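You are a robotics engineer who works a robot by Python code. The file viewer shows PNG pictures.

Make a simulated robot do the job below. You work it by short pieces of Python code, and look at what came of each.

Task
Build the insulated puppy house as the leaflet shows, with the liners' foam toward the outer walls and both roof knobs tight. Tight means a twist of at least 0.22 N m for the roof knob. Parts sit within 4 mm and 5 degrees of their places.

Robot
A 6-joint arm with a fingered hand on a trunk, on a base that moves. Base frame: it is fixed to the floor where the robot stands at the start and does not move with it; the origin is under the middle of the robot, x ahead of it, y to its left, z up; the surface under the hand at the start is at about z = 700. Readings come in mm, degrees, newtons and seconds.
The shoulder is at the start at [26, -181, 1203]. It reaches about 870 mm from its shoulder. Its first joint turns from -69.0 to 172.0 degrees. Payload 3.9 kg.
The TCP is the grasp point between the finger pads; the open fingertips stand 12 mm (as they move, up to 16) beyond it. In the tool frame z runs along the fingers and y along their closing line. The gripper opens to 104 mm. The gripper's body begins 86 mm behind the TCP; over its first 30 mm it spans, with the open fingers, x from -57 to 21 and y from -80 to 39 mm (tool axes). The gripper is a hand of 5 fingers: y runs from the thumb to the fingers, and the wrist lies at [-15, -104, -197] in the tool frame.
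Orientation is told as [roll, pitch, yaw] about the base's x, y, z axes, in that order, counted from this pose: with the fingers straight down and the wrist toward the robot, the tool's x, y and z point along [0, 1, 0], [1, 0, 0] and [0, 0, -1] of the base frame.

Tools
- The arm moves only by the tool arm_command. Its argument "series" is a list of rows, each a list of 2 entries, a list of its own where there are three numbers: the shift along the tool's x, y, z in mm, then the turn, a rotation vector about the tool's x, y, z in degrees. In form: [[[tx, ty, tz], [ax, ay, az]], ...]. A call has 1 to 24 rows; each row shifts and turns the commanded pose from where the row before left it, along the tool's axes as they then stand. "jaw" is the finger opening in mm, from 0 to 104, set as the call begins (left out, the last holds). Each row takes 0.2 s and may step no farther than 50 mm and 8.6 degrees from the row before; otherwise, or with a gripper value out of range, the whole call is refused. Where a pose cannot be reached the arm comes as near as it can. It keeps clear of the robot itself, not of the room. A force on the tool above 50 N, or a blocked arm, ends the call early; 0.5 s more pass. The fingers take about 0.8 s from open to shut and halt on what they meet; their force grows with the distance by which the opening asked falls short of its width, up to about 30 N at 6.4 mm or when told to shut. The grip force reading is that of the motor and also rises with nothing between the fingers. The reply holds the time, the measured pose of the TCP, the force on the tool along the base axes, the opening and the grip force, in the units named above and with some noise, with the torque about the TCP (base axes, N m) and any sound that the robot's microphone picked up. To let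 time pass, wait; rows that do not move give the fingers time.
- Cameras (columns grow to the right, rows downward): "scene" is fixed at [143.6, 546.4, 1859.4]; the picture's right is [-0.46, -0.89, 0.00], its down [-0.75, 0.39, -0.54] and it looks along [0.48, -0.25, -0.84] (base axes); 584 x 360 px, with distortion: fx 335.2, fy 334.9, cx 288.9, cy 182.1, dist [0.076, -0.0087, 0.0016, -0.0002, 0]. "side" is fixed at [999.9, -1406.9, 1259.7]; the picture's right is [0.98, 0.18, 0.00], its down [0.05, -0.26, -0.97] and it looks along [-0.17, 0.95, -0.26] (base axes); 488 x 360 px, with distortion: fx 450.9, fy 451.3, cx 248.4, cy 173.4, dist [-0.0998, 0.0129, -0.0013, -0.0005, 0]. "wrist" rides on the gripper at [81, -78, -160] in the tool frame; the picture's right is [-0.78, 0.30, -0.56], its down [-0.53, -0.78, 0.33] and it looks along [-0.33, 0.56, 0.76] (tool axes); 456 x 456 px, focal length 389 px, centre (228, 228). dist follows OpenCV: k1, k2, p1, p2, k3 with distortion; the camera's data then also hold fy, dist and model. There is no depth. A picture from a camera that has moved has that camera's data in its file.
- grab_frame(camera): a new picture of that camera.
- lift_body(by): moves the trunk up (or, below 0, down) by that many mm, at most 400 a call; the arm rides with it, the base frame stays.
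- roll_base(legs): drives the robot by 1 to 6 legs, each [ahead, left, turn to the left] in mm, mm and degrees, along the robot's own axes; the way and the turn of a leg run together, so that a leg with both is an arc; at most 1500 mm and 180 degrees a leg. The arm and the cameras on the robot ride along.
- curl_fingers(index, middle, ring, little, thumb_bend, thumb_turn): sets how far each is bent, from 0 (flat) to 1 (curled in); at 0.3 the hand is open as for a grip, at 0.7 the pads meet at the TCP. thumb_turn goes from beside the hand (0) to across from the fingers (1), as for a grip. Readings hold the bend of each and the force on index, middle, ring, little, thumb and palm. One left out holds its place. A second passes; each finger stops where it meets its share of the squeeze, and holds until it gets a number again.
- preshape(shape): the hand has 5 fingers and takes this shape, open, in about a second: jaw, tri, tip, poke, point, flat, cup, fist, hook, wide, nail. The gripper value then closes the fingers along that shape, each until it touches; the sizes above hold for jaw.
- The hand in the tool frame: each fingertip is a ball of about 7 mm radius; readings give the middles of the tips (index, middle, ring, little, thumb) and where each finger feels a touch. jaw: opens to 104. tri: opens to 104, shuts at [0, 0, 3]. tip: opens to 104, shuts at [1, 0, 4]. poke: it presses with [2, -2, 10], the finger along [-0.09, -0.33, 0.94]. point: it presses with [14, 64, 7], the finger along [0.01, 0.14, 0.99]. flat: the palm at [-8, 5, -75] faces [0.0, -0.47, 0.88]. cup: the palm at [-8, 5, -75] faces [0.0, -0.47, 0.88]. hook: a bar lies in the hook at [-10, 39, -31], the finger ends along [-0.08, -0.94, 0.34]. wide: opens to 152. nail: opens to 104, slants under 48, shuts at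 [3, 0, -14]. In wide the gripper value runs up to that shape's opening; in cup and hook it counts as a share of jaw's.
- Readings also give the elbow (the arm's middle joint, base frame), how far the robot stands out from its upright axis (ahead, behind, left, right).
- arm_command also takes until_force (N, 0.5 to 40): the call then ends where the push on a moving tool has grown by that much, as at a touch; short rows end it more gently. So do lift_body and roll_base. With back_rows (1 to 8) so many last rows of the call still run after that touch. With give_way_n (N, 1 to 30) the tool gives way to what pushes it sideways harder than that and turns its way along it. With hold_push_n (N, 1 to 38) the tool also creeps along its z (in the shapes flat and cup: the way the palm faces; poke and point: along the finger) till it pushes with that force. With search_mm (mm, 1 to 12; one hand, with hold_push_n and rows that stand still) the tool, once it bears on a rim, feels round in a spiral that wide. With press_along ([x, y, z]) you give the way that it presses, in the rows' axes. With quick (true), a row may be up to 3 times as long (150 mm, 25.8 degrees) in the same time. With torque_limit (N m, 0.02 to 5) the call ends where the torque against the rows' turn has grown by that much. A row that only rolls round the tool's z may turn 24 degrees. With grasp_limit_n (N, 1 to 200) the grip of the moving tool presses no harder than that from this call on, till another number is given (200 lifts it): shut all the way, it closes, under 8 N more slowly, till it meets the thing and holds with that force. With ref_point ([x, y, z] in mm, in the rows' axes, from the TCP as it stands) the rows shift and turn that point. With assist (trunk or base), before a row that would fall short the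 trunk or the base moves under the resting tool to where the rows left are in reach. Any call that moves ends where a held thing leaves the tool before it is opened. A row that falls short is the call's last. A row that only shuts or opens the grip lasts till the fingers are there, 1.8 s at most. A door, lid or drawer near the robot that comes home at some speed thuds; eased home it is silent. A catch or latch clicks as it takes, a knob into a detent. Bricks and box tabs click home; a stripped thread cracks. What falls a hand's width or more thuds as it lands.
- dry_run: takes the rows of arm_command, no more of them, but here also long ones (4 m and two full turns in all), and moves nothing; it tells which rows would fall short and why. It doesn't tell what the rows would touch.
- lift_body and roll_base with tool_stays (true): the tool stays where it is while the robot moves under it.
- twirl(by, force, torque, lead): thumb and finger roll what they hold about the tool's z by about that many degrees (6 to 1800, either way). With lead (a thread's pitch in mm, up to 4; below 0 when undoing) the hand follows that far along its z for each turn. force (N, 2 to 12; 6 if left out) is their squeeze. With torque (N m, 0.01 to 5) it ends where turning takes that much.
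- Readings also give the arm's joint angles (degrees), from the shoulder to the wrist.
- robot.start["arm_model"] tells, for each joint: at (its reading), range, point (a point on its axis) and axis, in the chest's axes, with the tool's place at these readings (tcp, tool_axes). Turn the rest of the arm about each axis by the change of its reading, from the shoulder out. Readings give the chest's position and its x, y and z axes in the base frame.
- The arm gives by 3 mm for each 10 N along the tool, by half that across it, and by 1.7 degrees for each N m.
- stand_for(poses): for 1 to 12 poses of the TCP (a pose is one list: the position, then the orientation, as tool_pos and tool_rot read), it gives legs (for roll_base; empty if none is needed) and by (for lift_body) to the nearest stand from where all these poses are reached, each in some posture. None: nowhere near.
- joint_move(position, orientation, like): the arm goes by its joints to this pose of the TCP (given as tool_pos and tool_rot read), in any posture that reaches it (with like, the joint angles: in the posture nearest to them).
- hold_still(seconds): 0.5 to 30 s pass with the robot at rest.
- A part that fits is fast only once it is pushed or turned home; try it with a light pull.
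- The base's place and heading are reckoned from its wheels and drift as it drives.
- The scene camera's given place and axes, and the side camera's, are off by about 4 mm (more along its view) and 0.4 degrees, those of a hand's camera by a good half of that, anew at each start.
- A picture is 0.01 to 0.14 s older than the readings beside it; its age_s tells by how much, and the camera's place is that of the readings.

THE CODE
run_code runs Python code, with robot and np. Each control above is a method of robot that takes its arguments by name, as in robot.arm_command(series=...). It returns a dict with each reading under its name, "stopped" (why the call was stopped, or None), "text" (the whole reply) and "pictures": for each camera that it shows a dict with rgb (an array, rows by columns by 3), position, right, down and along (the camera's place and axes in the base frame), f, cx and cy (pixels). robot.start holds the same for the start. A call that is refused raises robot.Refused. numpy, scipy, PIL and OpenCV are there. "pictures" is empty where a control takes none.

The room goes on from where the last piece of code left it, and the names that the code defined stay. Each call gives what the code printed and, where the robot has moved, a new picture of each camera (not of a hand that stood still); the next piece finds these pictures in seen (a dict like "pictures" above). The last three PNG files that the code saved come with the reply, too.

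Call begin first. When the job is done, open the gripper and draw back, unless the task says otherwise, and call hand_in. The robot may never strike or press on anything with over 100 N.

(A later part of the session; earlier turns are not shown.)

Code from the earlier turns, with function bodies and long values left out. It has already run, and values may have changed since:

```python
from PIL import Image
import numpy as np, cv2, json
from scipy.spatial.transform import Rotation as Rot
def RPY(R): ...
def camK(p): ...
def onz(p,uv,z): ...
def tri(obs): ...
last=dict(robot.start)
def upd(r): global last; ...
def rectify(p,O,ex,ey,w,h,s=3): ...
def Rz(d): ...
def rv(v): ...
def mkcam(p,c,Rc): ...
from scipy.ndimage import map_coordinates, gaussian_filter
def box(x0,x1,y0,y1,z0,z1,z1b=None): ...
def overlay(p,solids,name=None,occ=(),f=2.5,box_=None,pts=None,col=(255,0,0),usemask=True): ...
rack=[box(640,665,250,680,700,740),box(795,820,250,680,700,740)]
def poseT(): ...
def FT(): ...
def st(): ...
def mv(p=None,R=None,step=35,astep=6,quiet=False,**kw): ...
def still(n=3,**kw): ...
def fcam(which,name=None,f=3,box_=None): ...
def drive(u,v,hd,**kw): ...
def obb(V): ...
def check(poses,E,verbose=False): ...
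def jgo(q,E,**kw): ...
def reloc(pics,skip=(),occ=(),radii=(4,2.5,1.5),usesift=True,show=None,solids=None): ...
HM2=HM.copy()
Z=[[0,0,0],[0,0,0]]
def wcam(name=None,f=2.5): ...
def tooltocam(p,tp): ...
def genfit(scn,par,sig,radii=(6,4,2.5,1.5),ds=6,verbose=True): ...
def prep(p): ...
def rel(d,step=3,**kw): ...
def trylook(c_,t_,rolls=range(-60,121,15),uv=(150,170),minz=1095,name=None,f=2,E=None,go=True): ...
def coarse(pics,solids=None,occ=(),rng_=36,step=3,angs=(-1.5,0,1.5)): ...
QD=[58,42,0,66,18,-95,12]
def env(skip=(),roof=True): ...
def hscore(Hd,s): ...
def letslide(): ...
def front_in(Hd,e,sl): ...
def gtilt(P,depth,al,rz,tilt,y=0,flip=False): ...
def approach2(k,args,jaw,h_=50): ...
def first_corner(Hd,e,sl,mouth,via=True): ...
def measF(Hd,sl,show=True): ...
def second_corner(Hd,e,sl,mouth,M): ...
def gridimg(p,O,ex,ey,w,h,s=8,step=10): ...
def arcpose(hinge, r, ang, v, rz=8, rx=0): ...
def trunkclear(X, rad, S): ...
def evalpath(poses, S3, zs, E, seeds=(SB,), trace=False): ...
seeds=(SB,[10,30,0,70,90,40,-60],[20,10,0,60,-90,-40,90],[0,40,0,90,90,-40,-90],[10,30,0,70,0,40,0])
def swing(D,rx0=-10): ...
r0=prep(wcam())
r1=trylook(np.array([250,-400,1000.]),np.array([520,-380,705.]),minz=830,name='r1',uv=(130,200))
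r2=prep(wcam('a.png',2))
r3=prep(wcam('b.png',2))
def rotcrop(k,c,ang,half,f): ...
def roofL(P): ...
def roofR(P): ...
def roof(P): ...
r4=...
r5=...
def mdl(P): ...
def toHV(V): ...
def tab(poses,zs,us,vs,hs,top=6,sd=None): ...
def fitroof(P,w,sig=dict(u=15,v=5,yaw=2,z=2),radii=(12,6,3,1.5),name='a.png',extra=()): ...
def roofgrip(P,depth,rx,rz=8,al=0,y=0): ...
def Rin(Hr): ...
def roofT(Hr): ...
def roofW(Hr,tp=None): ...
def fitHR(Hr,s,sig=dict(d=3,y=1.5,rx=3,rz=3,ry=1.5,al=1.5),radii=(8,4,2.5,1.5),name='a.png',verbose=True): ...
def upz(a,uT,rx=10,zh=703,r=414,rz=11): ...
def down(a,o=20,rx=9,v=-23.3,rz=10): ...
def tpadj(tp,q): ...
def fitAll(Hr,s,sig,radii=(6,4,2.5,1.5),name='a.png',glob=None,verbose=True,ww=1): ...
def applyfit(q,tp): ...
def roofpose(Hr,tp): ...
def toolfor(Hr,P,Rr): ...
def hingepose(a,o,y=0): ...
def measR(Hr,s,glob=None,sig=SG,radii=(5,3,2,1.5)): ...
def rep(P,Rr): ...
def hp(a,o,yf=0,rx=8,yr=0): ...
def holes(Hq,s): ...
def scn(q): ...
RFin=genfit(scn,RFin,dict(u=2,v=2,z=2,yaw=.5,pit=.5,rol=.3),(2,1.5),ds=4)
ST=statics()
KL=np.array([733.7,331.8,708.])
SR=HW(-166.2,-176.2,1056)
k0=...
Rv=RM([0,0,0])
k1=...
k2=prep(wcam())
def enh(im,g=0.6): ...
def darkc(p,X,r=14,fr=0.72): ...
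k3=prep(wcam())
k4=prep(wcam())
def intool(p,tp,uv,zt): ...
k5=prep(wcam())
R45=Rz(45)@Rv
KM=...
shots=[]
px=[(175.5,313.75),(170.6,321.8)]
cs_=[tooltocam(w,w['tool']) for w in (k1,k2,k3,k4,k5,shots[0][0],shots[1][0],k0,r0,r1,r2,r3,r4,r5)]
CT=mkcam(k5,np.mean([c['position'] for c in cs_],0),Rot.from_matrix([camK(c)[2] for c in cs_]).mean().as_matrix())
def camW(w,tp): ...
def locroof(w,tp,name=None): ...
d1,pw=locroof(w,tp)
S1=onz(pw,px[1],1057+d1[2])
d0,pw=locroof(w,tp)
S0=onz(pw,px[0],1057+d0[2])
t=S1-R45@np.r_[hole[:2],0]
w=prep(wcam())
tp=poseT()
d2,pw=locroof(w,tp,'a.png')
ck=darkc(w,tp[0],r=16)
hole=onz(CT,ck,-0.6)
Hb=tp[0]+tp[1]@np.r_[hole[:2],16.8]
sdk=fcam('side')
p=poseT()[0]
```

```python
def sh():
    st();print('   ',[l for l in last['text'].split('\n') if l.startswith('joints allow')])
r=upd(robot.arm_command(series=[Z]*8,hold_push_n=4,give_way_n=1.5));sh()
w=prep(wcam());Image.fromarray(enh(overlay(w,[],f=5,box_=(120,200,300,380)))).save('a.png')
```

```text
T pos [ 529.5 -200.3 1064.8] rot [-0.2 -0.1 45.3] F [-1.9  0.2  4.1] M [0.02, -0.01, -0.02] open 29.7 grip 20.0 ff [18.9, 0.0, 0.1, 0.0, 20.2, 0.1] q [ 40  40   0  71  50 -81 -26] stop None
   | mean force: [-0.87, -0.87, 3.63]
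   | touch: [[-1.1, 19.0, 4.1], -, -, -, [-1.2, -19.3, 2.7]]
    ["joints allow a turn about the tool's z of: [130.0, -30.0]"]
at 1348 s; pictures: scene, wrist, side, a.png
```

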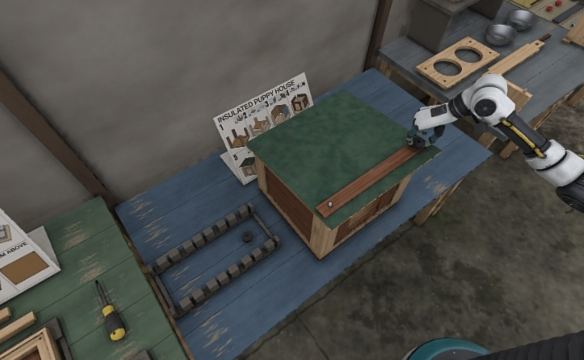

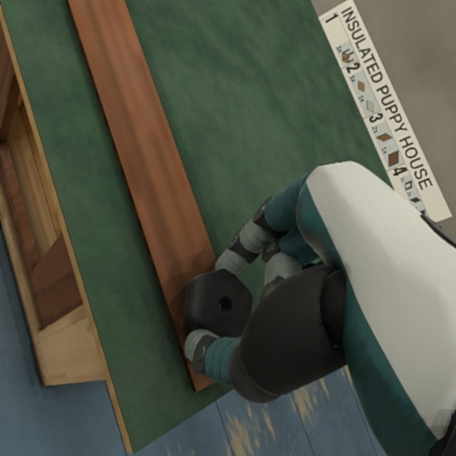

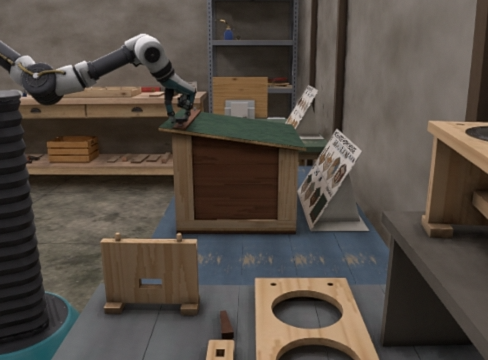

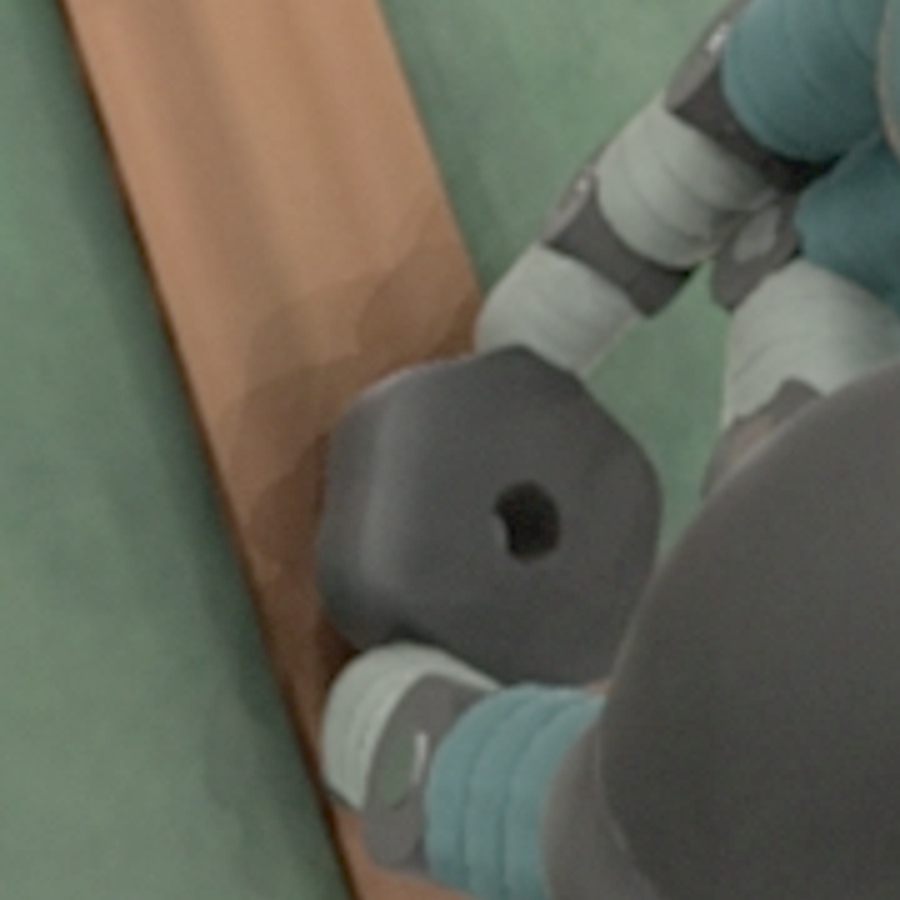

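```python
try:
    r=upd(robot.arm_command(series=[[[0,0,0],[0,0,5]]]*14+[Z]*2,hold_push_n=4,give_way_n=2,torque_limit=0.15,ref_point=[-1.2,0,0]));sh()
except Exception as e: print(e)
w=prep(wcam());Image.fromarray(enh(overlay(w,[],f=5,box_=(120,200,300,380)))).save('a.png')
```

```text
T pos [ 532.  -200.4 1063.7] rot [  0.2  -0.6 -24.4] F [2.7 0.2 4. ] M [0.01, -0.0, 0.03] open 30.2 grip 20.2 ff [21.8, 0.0, 0.0, 0.0, 18.8, 0.0] q [ 39  25   0  74  -6 -87  43] stop None
   | mean force: [3.97, -0.75, 4.29]
   | touch: [[-1.0, 18.7, 3.9], -, -, -, [-1.0, -18.4, 3.0]]
    ["joints allow a turn about the tool's z of: [60.0, -100.0]"]
at 1351 s; pictures: scene, wrist, side, a.png
```

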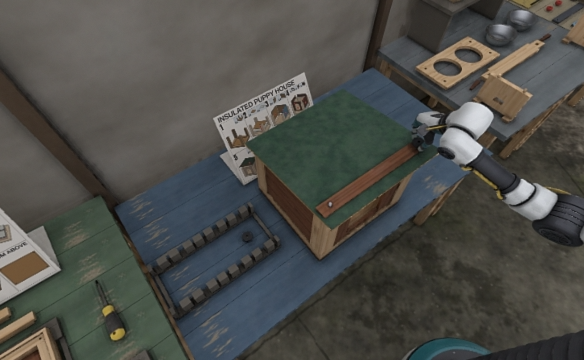

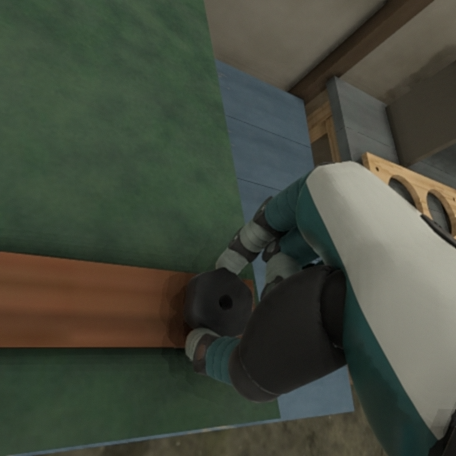

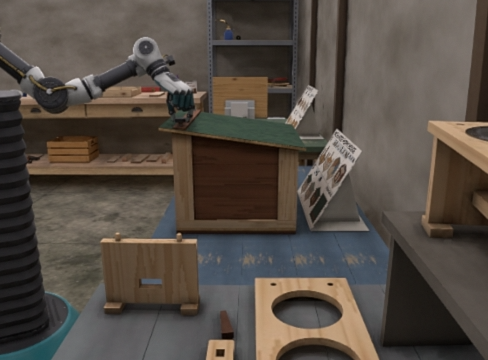

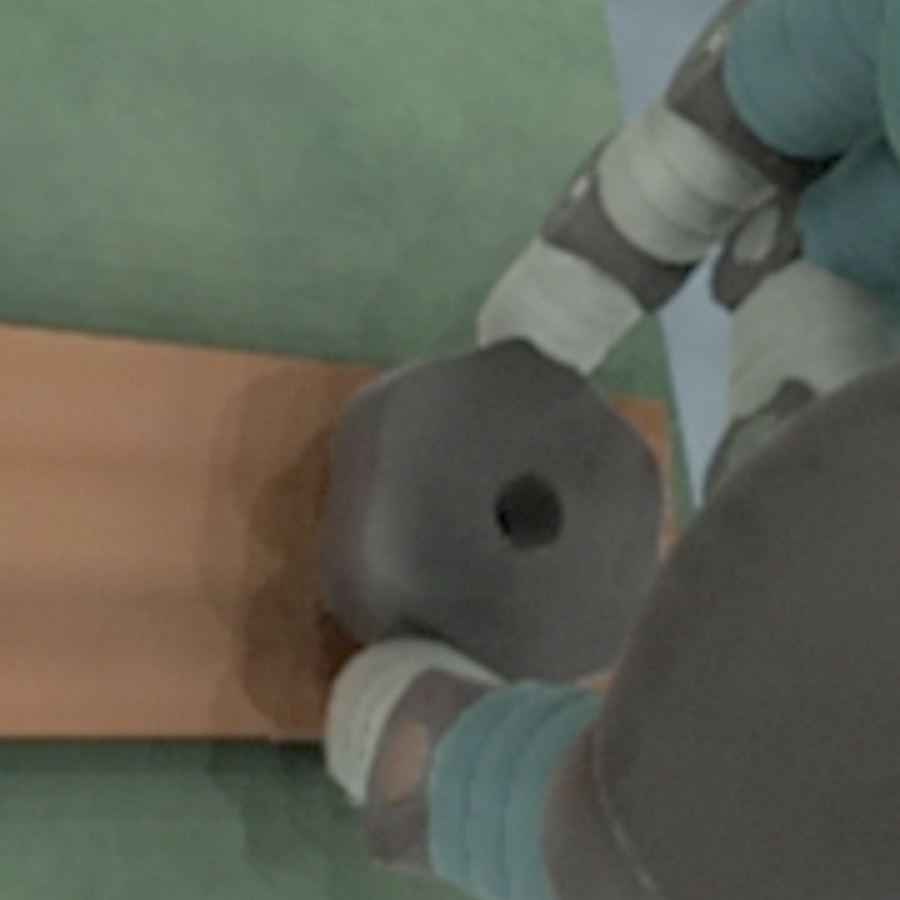

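```python
rel([0.8,0,0.8],step=1)
upd(robot.arm_command(series=[Z]*3,jaw=52));st()
p,R=poseT();R20=Rz(20)@Rv;mv(p+[0,0,0.5],R20,astep=6,quiet=True);still(3)
w=prep(wcam());tp=poseT();ck=darkc(w,tp[0],r=13);print(ck,[onz(CT,ck,z) for z in(-1.5,0,1.5)],last['fingertips'])
d_,pw=locroof(w,tp);print('stud in tool',tp[1].T@(np.array([531.8,-200,1057])+d_-tp[0]))
Image.fromarray(enh(overlay(w,[],f=5,box_=(120,200,300,380)))).save('a.png')
```

```text
H [-165.7 -176.1 1063.6] rot [  0.2  -0.5 -24.4] F [-0.  -0.2  3.8] M [0.03, 0.01, 0.04] op 29.9 ff [20.4, 0.1, 0.1, 0.0, 20.2, 0.0] 
T pos [ 532.  -200.1 1063.4] rot [ -0.1  -0.3 -24.5] F [0.5 0.5 0.5] M [0.02, -0.01, -0.01] open 53.1 grip 0.0 ff [0.0, 0.0, 0.0, 0.0, 0.0, 0.1] q [ 39  25   0  74  -6 -87  43] stop None
   | mean force: [0.05, -0.1, 0.3]
T pos [ 533.4 -198.6 1062.9] rot [-0.1  0.3 19.7] F [0.7 0.4 0.7] M [-0.01, -0.03, 0.01] open 52.3 grip 0.1 ff [0.1, 0.1, 0.0, 0.0, 0.1, 0.0] q [ 35  36   0  79  30 -79   3] stop None
   | mean force: [0.1, 0.05, -0.06]
[225.8 306.5] [array([-3.1, -1. , -1.5]), array([-3.9, -0.3,  0. ]), array([-4.7,  0.4,  1.5])] [[-0.1, 33.2, 4.3], [-9.2, -3.8, -46.4], [-24.7, -7.6, -55.4], [-36.2, -7.6, -61.4], [-0.2, -34.7, 3.2]]
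x=0.93(0.1) y=-4.29(0.3) z=1.48(0.1) a=0.44(0.0)
  n/med: [(319, 0.21)]
stud in tool [-5.1 -2.5  4.4]
at 1357 s; pictures: scene, wrist, side, a.png
```

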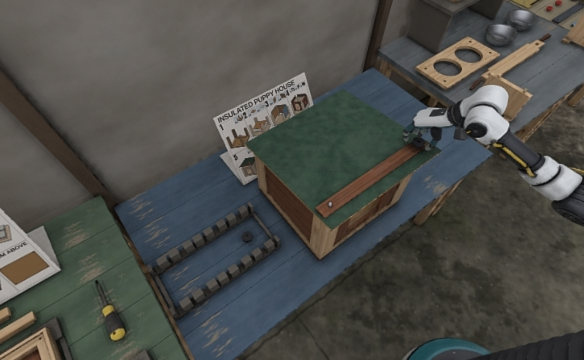

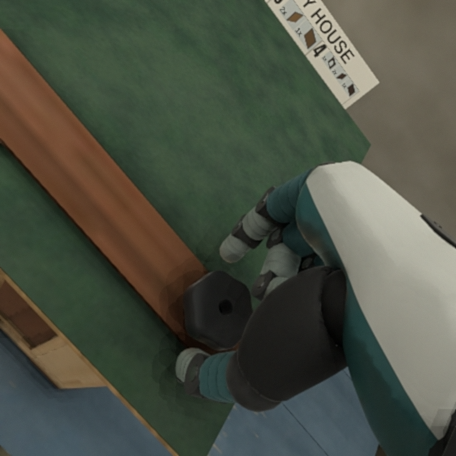

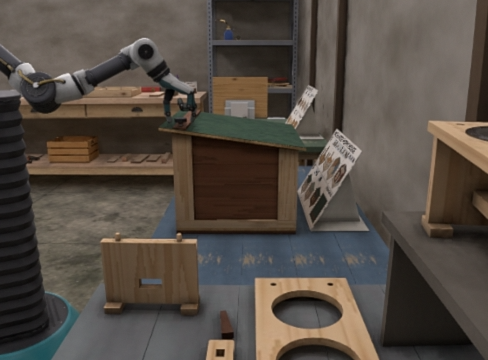

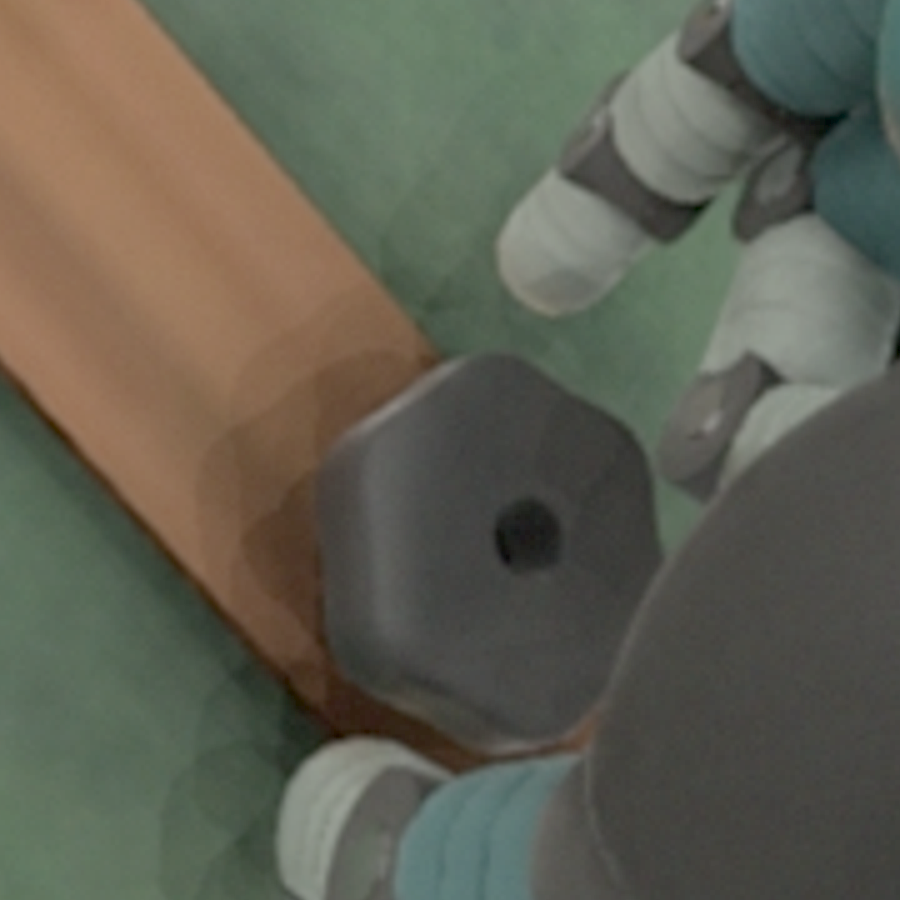

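```python
upd(robot.arm_command(series=[[[-2.0,-1.0,0],[0,0,0]]]+[Z]*3));w=prep(wcam());print(darkc(w,poseT()[0],r=13),poseT()[0])
r=upd(robot.twirl(by=360,force=6,torque=0.3,lead=1.25));print(r['text']);st()
w=prep(wcam());Image.fromarray(enh(overlay(w,[],f=5,box_=(120,200,300,380)))).save('a.png')
```

```text
[224.6 303.1] [ 534.3 -201.6 1061.6]
time_s: 1383.5
tool_pos: [518.2, -181.3, 1062.7]
tool_rot: [0.0, 0.2, 21.5]
wrist_force: [0.0, 0.3, -0.1]
mean force: [0.19, 0.6, 0.18]
moment: [-0.02, 0.0, 0.03]
opening: 38.0
grasp_force: 0.2
shape: tip
bend: [0.54, 0.93, 0.96, 0.97, 0.57, 1.0]
finger forces: [0.1, 0.1, 0.1, 0.1, 0.1, 0.0]
fingertips: [[6.9, 27.9, 5.4], [-8.4, -2.9, -47.7], [-24.1, -6.7, -56.9], [-36.1, -6.7, -62.7], [-6.9, -29.0, 4.2]]
joint angles: [34.7, 36.9, 0.0, 78.9, 30.9, -78.5, 3.2]
elbow: [123.7, -284.9, 1153.4]
trunk travel left (down, up): [-457.0, 0.0]
robot x, y, heading: [-230.3, -60.5, 32.2]
stands out: [621.0, 309.0, 284.0, 569.0]
chest position: [-247.5, -76.1, 1353.3]
chest axes: [[0.845, 0.5347, -0.0072], [-0.5346, 0.8451, 0.0037], [0.008, 0.0007, 1.0]]
fingers rolled: 357.0
strokes: 11
T pos [ 533.1 -201.4 1062.7] rot [-0.   0.2 19.8] F [ 0.   0.3 -0.1] M [-0.02, 0.0, 0.03] open 38.0 grip 0.2 ff [0.1, 0.1, 0.1, 0.1, 0.1, 0.0] q [ 35  37   0  79  31 -78   3] stop None
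   | mean force: [0.19, 0.6, 0.18]
   | fingers rolled: 357.0
   | strokes: 11
at 1384 s; pictures: scene, wrist, side, a.png
```

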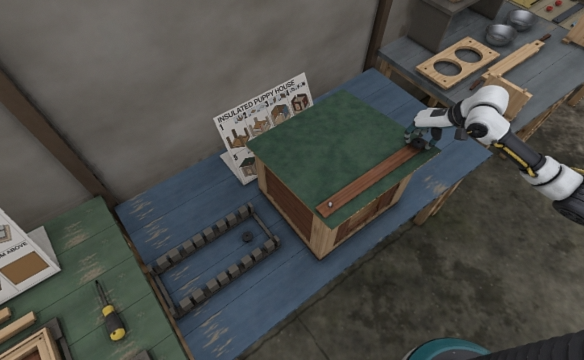

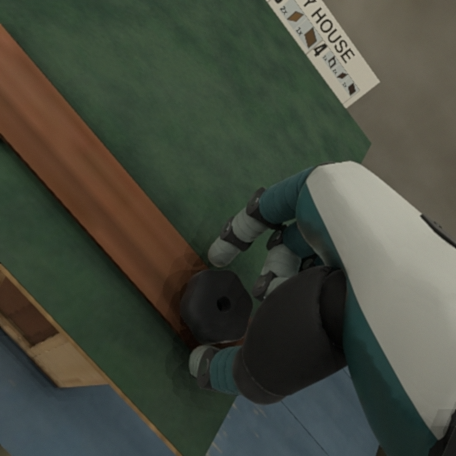

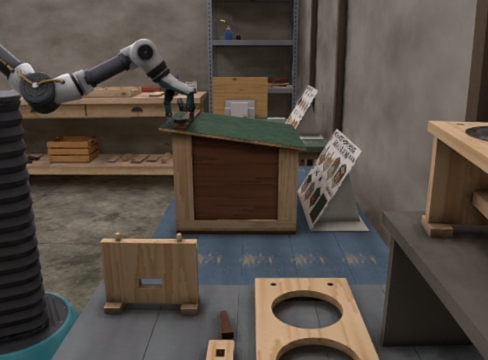

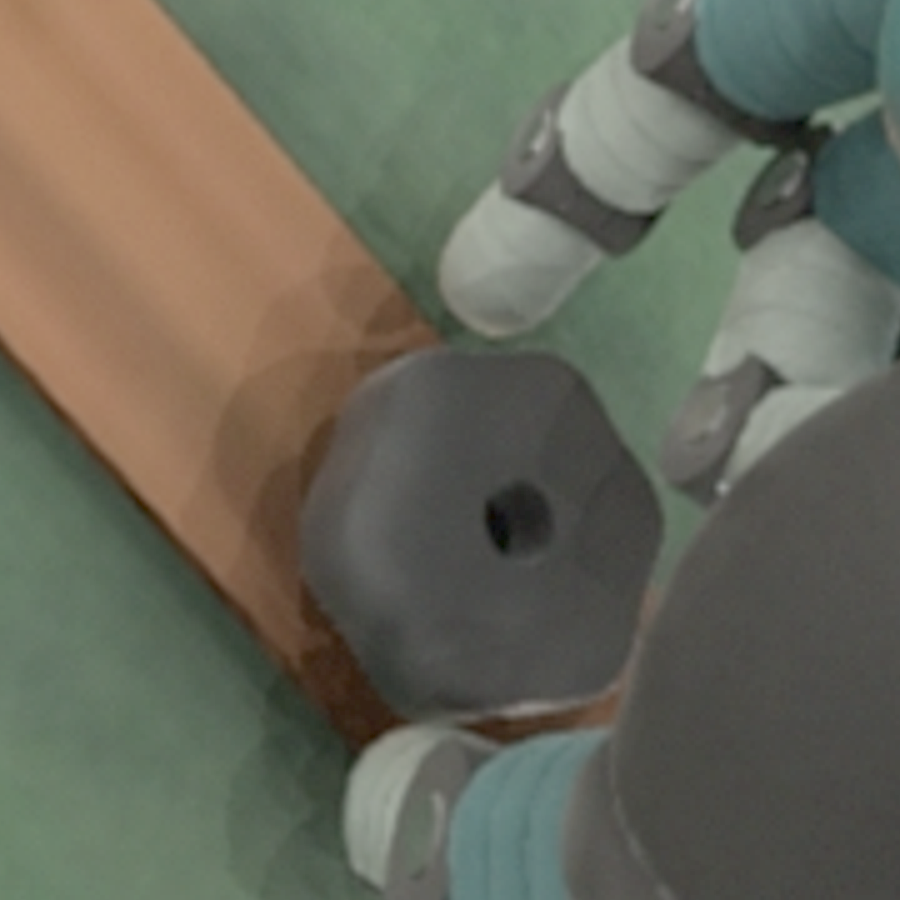

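```python
def sideavg(n=6):
    p=fcam('side');p['rgb']=np.mean([p['rgb']]+[fcam('side')['rgb'] for i in range(n-1)],0).astype(np.uint8);return p
def knobview(S): return enh(gridimg(sideavg(),[S[0]-35,S[1],1080],[1,0,0],[0,0,-1],70,55,s=10))
a=knobview(SR)
r=upd(robot.twirl(by=900,force=6,torque=0.3,lead=1.25));st()
b=knobview(SR);Image.fromarray(np.hstack([a,b])).save('b.png')
w=prep(wcam());print(darkc(w,poseT()[0],r=13));Image.fromarray(enh(overlay(w,[],f=5,box_=(120,200,300,380)))).save('a.png')
```

```text
T pos [ 535.4 -199.7 1058.3] rot [  0.1   0.6 -32.5] F [-0.3 -1.   0.6] M [-0.04, -0.02, 0.03] open 46.2 grip 0.0 ff [0.0, 0.1, 0.1, 0.0, 0.0, 0.1] q [ 42  23   0  69 -11 -88  49] stop the twist at the wrist rose to the torque asked for
   | mean force: [1.34, 1.31, -0.58]
   | fingers rolled: 803.0
   | strokes: 23
   | stopped: the twist at the wrist rose to the torque asked for
[230.2 304.5]
at 1445 s; pictures: scene, wrist, side, b.png, a.png
```

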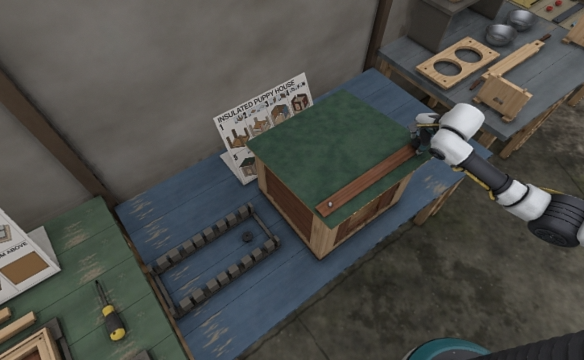

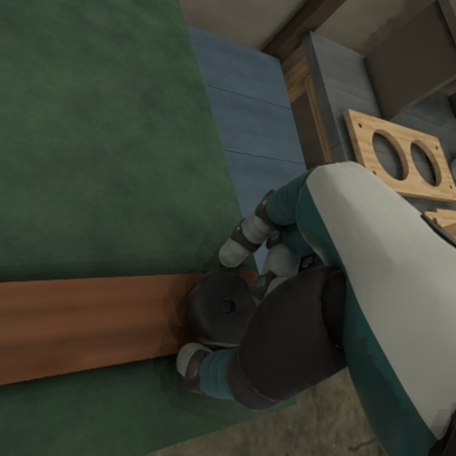

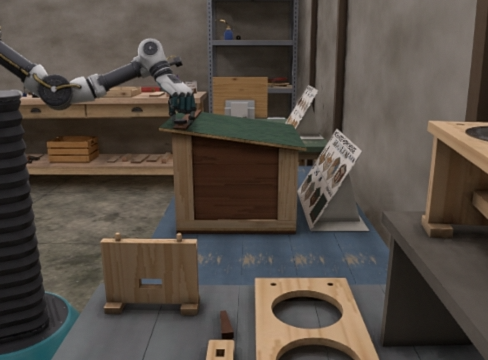

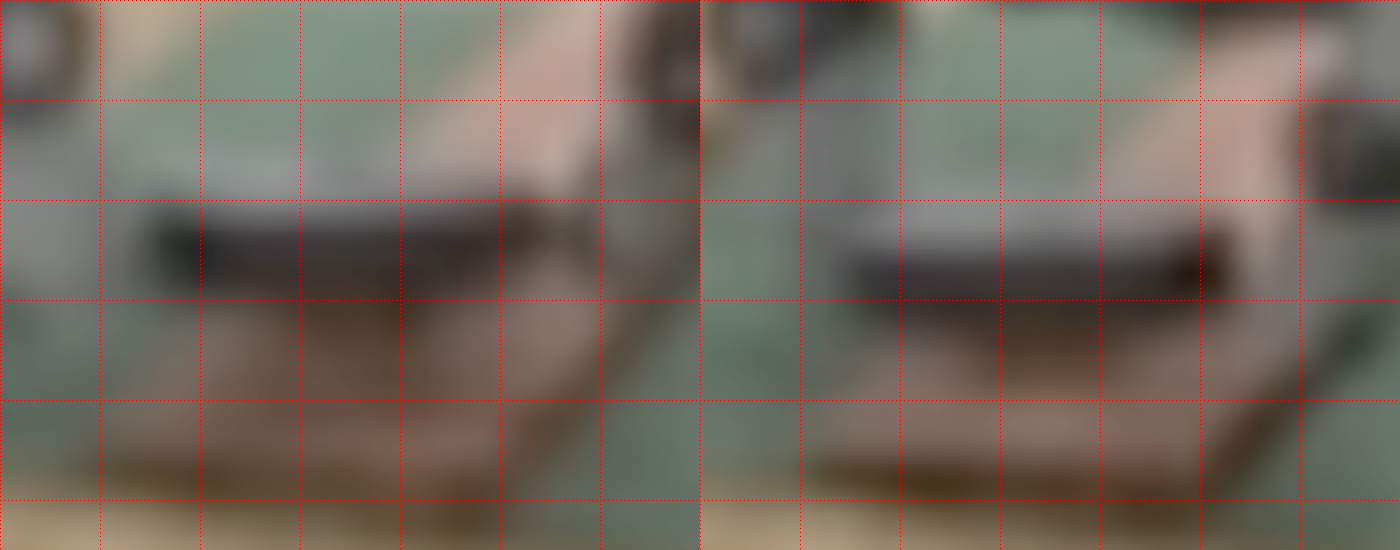

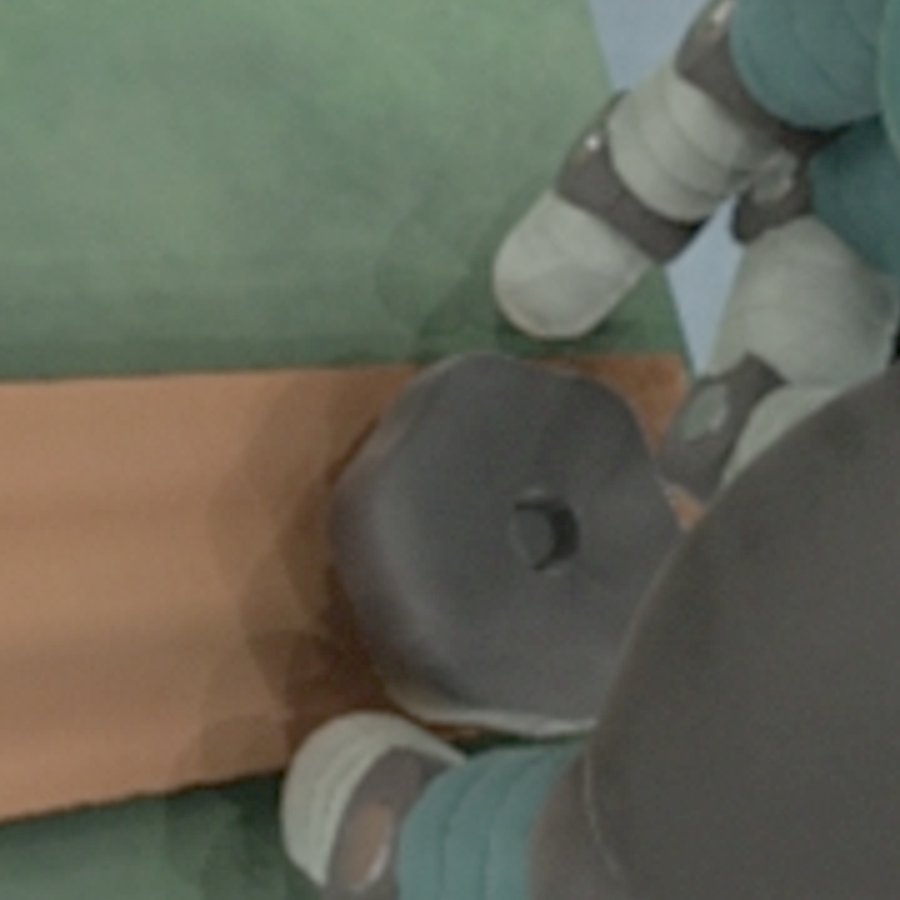

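```python
def knobpx(w,c0=(224,304)):
    # fit the knob's outline (top rim, upper right part) is hard; use the hole's ring contrast instead
    g=gaussian_filter(np.asarray(w['rgb']).astype(float).mean(2),0.6);best=[]
    th=np.linspace(0,2*np.pi,48,endpoint=False);e1=np.array([0.94,-0.34]);e2=np.array([0.34,0.94])
    ring=lambda c,s_:map_coordinates(g,(c+s_*(7.0*np.cos(th)[:,None]*e1+8.2*np.sin(th)[:,None]*e2)).T[::-1],order=1)
    for x in np.arange(-12,12.1,.5):
        for y in np.arange(-12,12.1,.5):
            c=np.array(c0)+[x,y];best.append((np.sqrt(np.abs(ring(c,1.25)-ring(c,0.75))).sum()-3*np.std(ring(c,1.5)),c))
    return max(best,key=lambda b:b[0])[1]
upd(robot.arm_command(series=[Z]*2,jaw=54))
p,R=poseT();mv(p+[0,0,1],Rz(5)@Rv,quiet=True);still(2)
def centre(n=3):
    for i in range(n):
        w=prep(wcam());c=knobpx(w);e=onz(CT,c,-0.6)-onz(CT,(223.3,303.6),-0.6);print('px',c,'err',e.round(1),poseT()[0])
        if np.linalg.norm(e)<0.7: break
        upd(robot.arm_command(series=[[[float(e[0])*.8,float(e[1])*.8,0],[0,0,0]]]+[Z]*3))
    w=prep(wcam());c=knobpx(w);im=enh(overlay(w,[],f=5,box_=(120,200,300,380)));cv2.drawMarker(im,(int((c[0]-120+.5)*5),int((c[1]-200+.5)*5)),(0,255,0));Image.fromarray(im).save('a.png');return w
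w=centre()
```

```text
T pos [ 536.9 -199.3 1058.3] rot [-0.2 -0.1  5.2] F [ 0.4 -0.3  0. ] M [-0.01, -0.01, 0.01] open 52.7 grip 0.1 ff [0.0, 0.1, 0.0, 0.0, 0.0, 0.0] q [ 35  32   0  78  18 -80  17] stop None
   | mean force: [-0.21, -0.4, 0.34]
px [223.  311.5] err [-1.3 -3.8  0. ] [ 536.9 -199.3 1058.3]
px [225.5 305.5] err [-1.5 -0.3  0. ] [ 534.4 -199.3 1058.9]
px [223.5 303.5] err [-0.1  0.1  0. ] [ 533.3 -201.9 1058.3]
at 1450 s; pictures: scene, wrist, side, a.png
```

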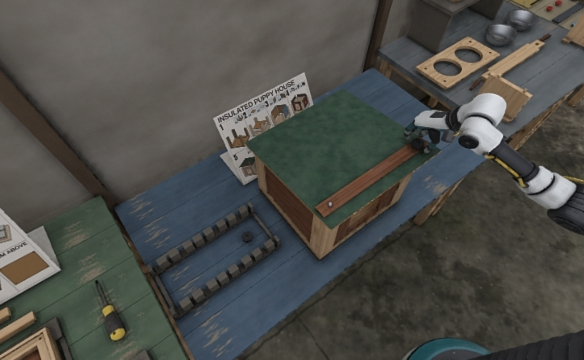

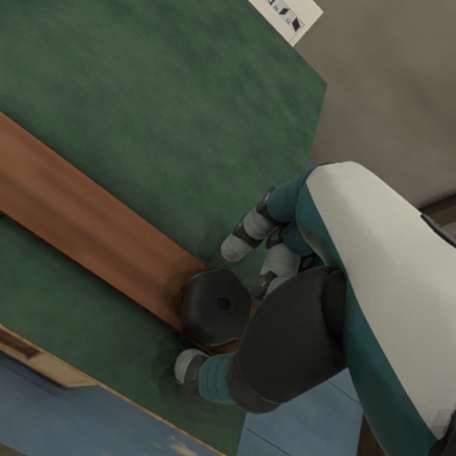

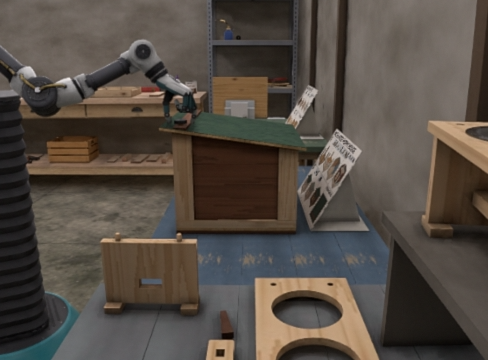

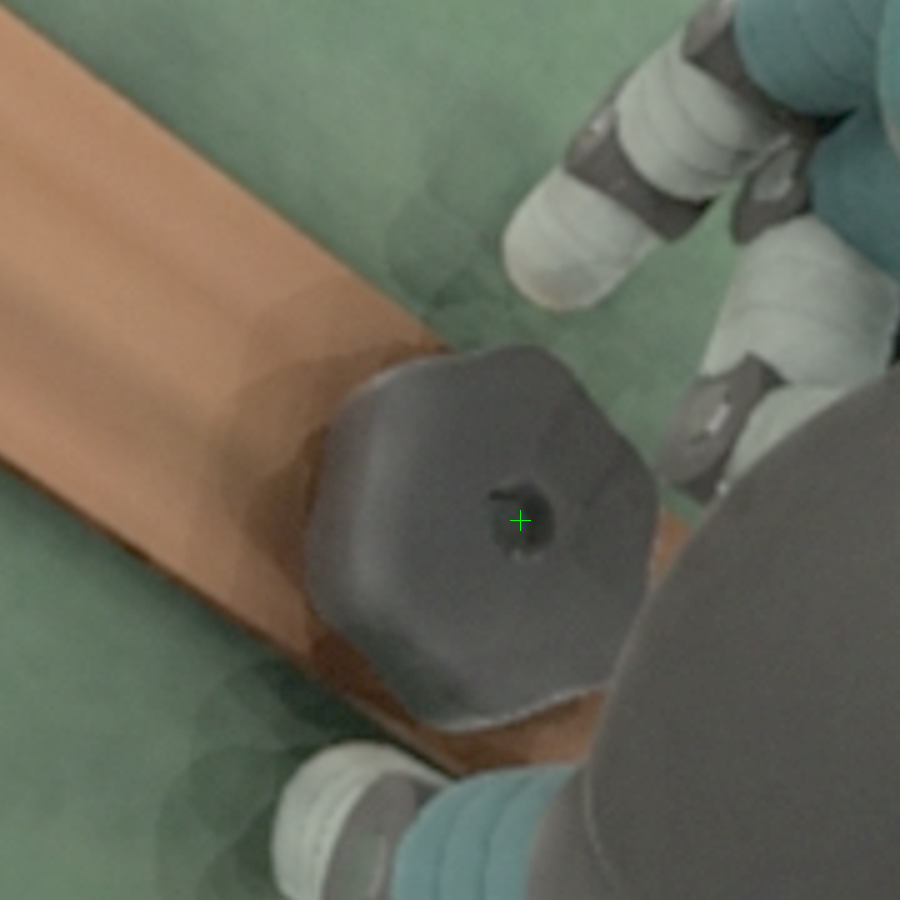

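```python
def mz(n=4):
    Ms=[];Fs=[]
    for i in range(n):
        upd(robot.arm_command(series=[Z]));F,M=FT();Ms.append(M[2]);Fs.append(F)
    return np.mean(Ms),np.mean(Fs,0)
def torquecheck(lim=0.29,nmax=16,step=2.5):
    m0,F0=mz(6);print('zero',round(m0,3),F0)
    upd(robot.arm_command(series=[Z]*2,jaw=44));upd(robot.arm_command(series=[Z]*4,jaw=0,grasp_limit_n=200));st()
    wa=wcam();out=[]
    for i in range(nmax):
        r=upd(robot.arm_command(series=[[[0,0,0],[0,0,step/2]]]*2))
        m,F=mz();print('yaw %.1f Mz %.3f'%(RPY(poseT()[1])[2],m-m0),F,last['finger forces'],last['fingertips'][0],last['fingertips'][4],[l for l in r['text'].split('\n') if 'sound' in l or 'hear' in l],r['stopped'] or '')
        if m-m0>lim or r['stopped']: break
    wb=wcam();upd(robot.arm_command(series=[Z]*3,jaw=54));st()
    Image.fromarray(np.hstack([enh(overlay(x,[],f=4,box_=(120,200,300,380))) for x in(wa,wb)])).save('a.png')
def knobtop(w,S):
    tp=w['tool'];return enh(rectify(camW(w,tp),tp[0]+[30,30,0.6],[0,-1,0],[-1,0,0],60,60,s=9))
ka=knobtop(w,SR);torquecheck();kb=knobtop(wcam(),SR);Image.fromarray(np.hstack([ka,kb])).save('b.png')
```

```text
zero 0.003 [ 0.1 -0.  -0. ]
T pos [ 533.3 -201.9 1058. ] rot [-0.2 -0.1  5.2] F [-2.3  0.5  0.5] M [0.0, 0.04, 0.06] open 28.0 grip 30.0 ff [26.4, 0.1, 0.0, 0.0, 29.1, 0.0] q [ 34  33   0  80  18 -80  18] stop None
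   | mean force: [-0.19, -0.06, 0.13]
   | touch: [[0.0, 18.0, 4.6], -, -, -, [-0.5, -19.8, 2.9]]
yaw 2.6 Mz 0.082 [-3.8  0.9 -0.1] [25.7, 0.0, 0.0, 0.0, 29.5, 0.0] [0.4, 21.7, 4.2] [-0.9, -24.8, 2.5] [] 
yaw 0.4 Mz 0.049 [-3.3  0.5 -0.4] [26.6, 0.1, 0.0, 0.1, 30.2, 0.0] [0.4, 21.7, 4.2] [-1.3, -24.6, 2.8] [] 
yaw -1.9 Mz 0.187 [-3.4  0.4  0.1] [27.3, 0.0, 0.1, 0.0, 29.8, 0.1] [0.4, 21.7, 4.2] [-1.3, -24.6, 2.8] [] 
yaw -4.3 Mz 0.324 [-0.7  2.5 -0. ] [28.1, 0.0, 0.0, 0.0, 29.1, 0.0] [-1.0, 21.8, 4.1] [-0.4, -23.9, 2.5] [] 
T pos [ 533.8 -201.2 1058.9] rot [ 0.  -0.4 -4.9] F [0.  0.1 0.3] M [0.01, 0.01, -0.01] open 55.2 grip 0.1 ff [0.0, 0.1, 0.0, 0.0, 0.1, 0.1] q [ 35  30   0  79  10 -82  27] stop None
   | mean force: [-0.03, 0.54, -0.6]
at 1465 s; pictures: scene, wrist, side, a.png, b.png
```

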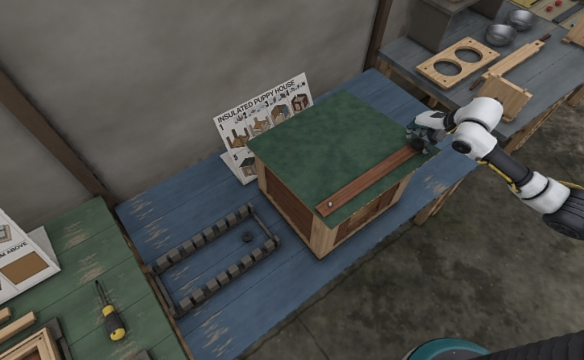

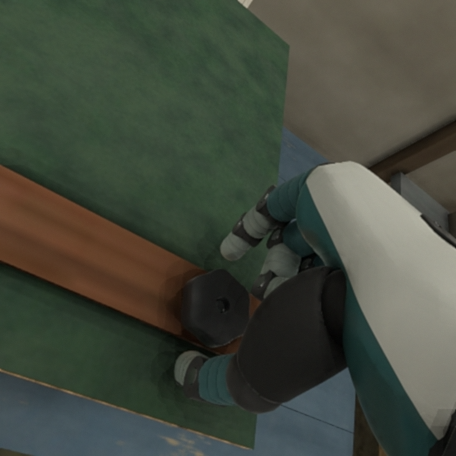

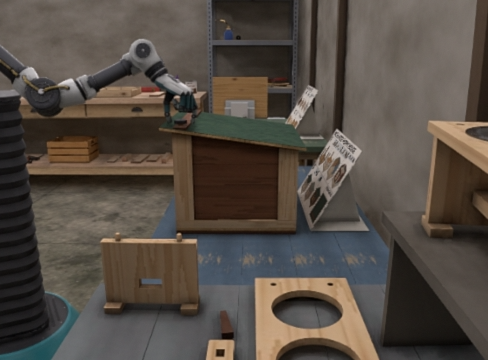

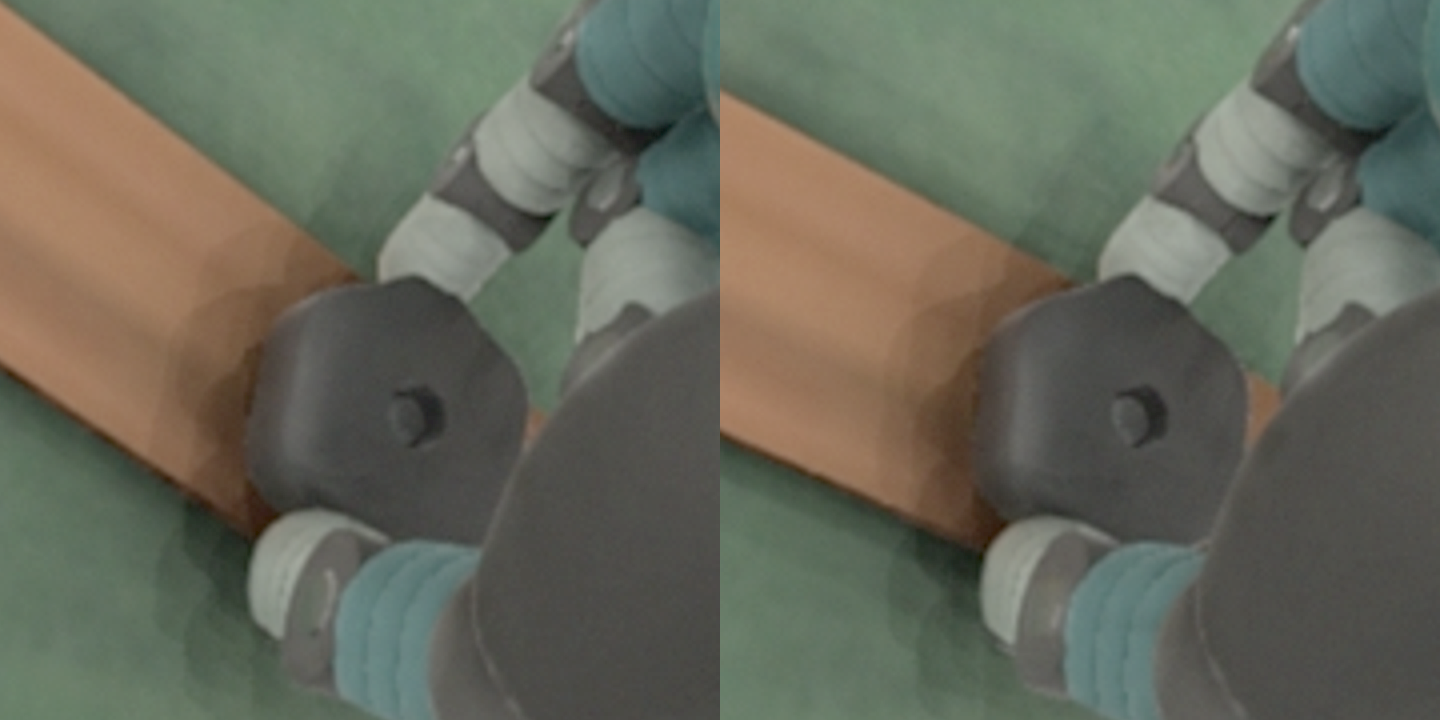

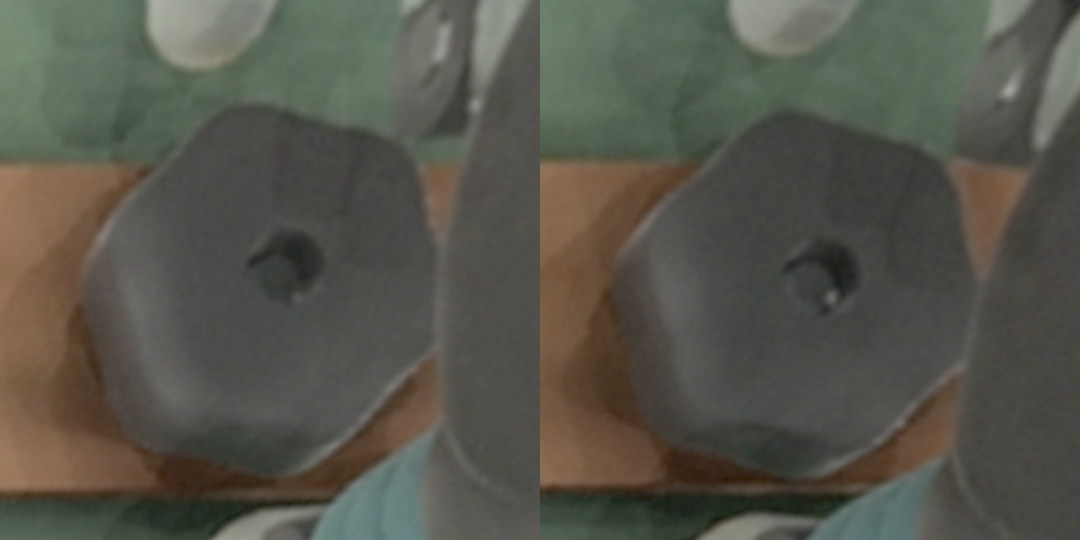

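```python
rel([0,0,60],step=10)
E=env(roof=False);E['knobR']=obb(box(SR[0]-20,SR[0]+20,SR[1]-20,SR[1]+20,1040,1060))
for S in [(-60,430,45),(-40,450,40),(-80,450,45),(-20,480,35)]:
  for z in (1100,1200):
    print(S,z,evalpath([(KL+[-20,0,200],Rv),(KL+[0,0,60],Rv),(KL+[0,0,5],Rv)],[S],[z]*3,E,seeds=[seeds[0]]))
if jgo(QD,E): drive(-50,450,42)
upd(robot.hold_still(seconds=0.5))
w=trylook(np.array([600,400,1330.]),np.array([700,230,850.]),minz=1120,E=E)
if w is not None:
    w['mask']=HM2;o=coarse([w],rng_=24,step=3,angs=(-1.5,0,1.5));o=reloc(o,show='a.png',usesift=False);kw1=o[0]
```

```text
H [-165.5 -177.  1118.8] rot [ 0.  -0.4 -4.9] F [-0.1  0.4  0.3] M [-0.0, -0.02, 0.01] op 55.1 ff [0.0, 0.0, 0.0, 0.1, 0.0, 0.0] 
(-60, 430, 45) 1100 (array([-3.4]), array([19.3]), array([-7.9]))
(-60, 430, 45) 1200 (array([2.1]), array([31.6]), array([3.2]))
(-40, 450, 40) 1100 (array([11.4]), array([24.2]), array([21.9]))
(-40, 450, 40) 1200 (array([8.5]), array([35.8]), array([15.9]))
(-80, 450, 45) 1100 (array([6.]), array([23.6]), array([11.]))
(-80, 450, 45) 1200 (array([11.3]), array([20.2]), array([21.6]))
(-20, 480, 35) 1100 (array([20.5]), array([21.3]), array([40.]))
(-20, 480, 35) 1200 (array([15.5]), array([33.8]), array([30.]))
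check: margin 20 err 0.0 clear 93 ('knobR', 14) qend [ 58.  42.   0.  66.  18. -95.  12.]
T pos [ 559.5 -307.8 1212.8] rot [-0.2  3.3 -5. ] F [-0.  -0.5  0.2] M [-0.01, -0.01, 0.0] open 55.1 grip 0.1 ff [0.0, 0.1, 0.1, 0.0, 0.1, 0.0] q [ 58  42   0  65  18 -94  12] stop None
T pos [ 744.6  357.7 1213.5] rot [-0.1  3.2  6. ] F [ 0.   0.2 -0.2] M [0.04, -0.01, 0.04] open 55.1 grip 0.0 ff [0.0, 0.0, 0.0, 0.0, 0.1, 0.0] q [ 60  41   0  63  16 -93  11] stop None
base [-61.4 456.5  42. ]
no pose [ 600.  400. 1330.] [700. 230. 850.]
at 1473 s; pictures: scene, wrist, side
```

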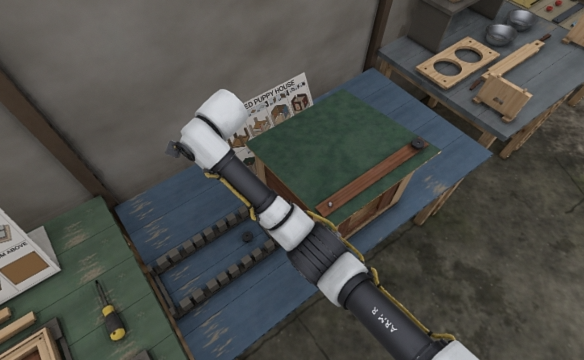

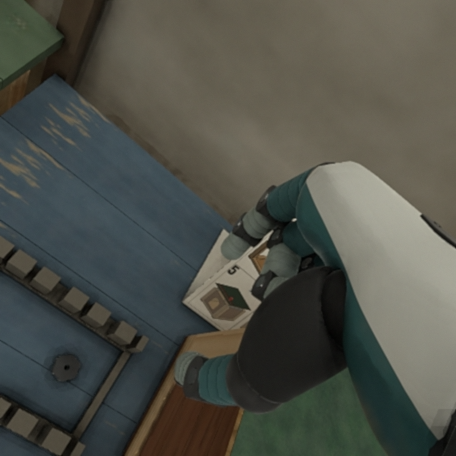

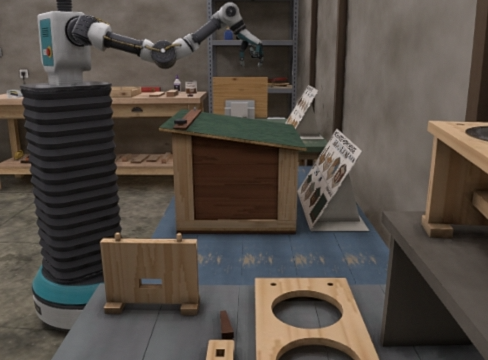

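```python
for k in('stool','green','beam'):
    R_,lo,hi=E[k];print(k,R_.T@lo,R_.T@hi)
E2={k:v for k,v in E.items() if k not in('table','rails')}
S=np.array([(u,v,h_) for u in(-80,-40,0,40) for v in(450,500,550,600) for h_ in(20,28,35,42)],float)
for z in(1120,1200):
    s_,m,c=evalpath([(KL+[0,0,470],Rv),(KL+[0,0,470-1351+z],Rv),(KL+[0,0,60],Rv),(KL+[0,0,5],Rv)],S,[1351,z,z,z],E2,seeds=[seeds[0]])
    o_=np.argsort(-np.minimum(m*3,c))[:6];print(z,[(S[i].tolist(),round(m[i]),round(c[i])) for i in o_])
print([ (V.min(0).round(),V.max(0).round()) for V in rack][:6])
```

```text
stool [ 480. -900.  800.] [ 700. -790.  990.]
green [430. 680.   0.] [1160. 1800.  830.]
beam [1150.  640.    0.] [1210.  740. 2500.]
1120 [([-40.0, 600.0, 28.0], 26, 76), ([-40.0, 600.0, 20.0], 27, 76), ([-40.0, 550.0, 20.0], 25, 76), ([-80.0, 450.0, 35.0], 25, 76), ([-80.0, 500.0, 35.0], 27, 76), ([-80.0, 550.0, 35.0], 29, 76)]
1200 [([0.0, 600.0, 20.0], 22, 75), ([-40.0, 600.0, 35.0], 23, 65), ([0.0, 600.0, 28.0], 24, 59), ([0.0, 550.0, 20.0], 20, 75), ([-40.0, 500.0, 28.0], 19, 75), ([0.0, 450.0, 20.0], 19, 66)]
[(array([640., 250., 700.]), array([665., 680., 740.])), (array([795., 250., 700.]), array([820., 680., 740.]))]
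at 1473 s; pictures: none, as the robot has not moved
```

```python
drive(-55,540,30)
t=(np.array([690,320,1180.]),Rz(-15)@Rv@rv([5,0,0]))
if check([t],E):
    mv(*t);upd(robot.hold_still(seconds=0.6));w=prep(wcam());o=coarse([w],rng_=27,step=3,angs=(-1.5,0,1.5));o=reloc(o,show='a.png',usesift=False);kw1=o[0];overlay(kw1,ST,'a.png',f=2.2,pts=[[KL[0],KL[1],717]])
```

```text
T pos [ 712.7  277.4 1213.3] rot [-0.3  3.2 -5.9] F [-0.1  0.   0.4] M [0.02, -0.0, 0.01] open 55.1 grip 0.2 ff [0.0, 0.0, 0.0, 0.1, 0.0, 0.0] q [ 60  41   0  63  16 -94  11] stop None
base [-53.8 537.2  29.9]
check: margin 17 err 0.0 clear 187 ('Proof', 2) qend [ 53.  36.   0.  71.  10. -98.  25.]
T pos [ 690.8  319.7 1179.3] rot [  0.2   5.  -15.1] F [-0.7 -0.4  0.7] M [0.02, -0.0, 0.02] open 55.1 grip 0.0 ff [0.1, 0.0, 0.0, 0.1, 0.1, 0.0] q [ 52  36   0  72  11 -98  25] stop None
coarse [(218, [-11.9, -6.4, 1.5]), (217, [-14.9, -6.4, 1.5])] median 93
x=7.42(1.4) y=10.59(1.8) a=-0.85(0.1)
  n/med: [(115, 0.26)]
base [-58.3 541.3  30.6]
at 1477 s; pictures: scene, wrist, side, a.png
```

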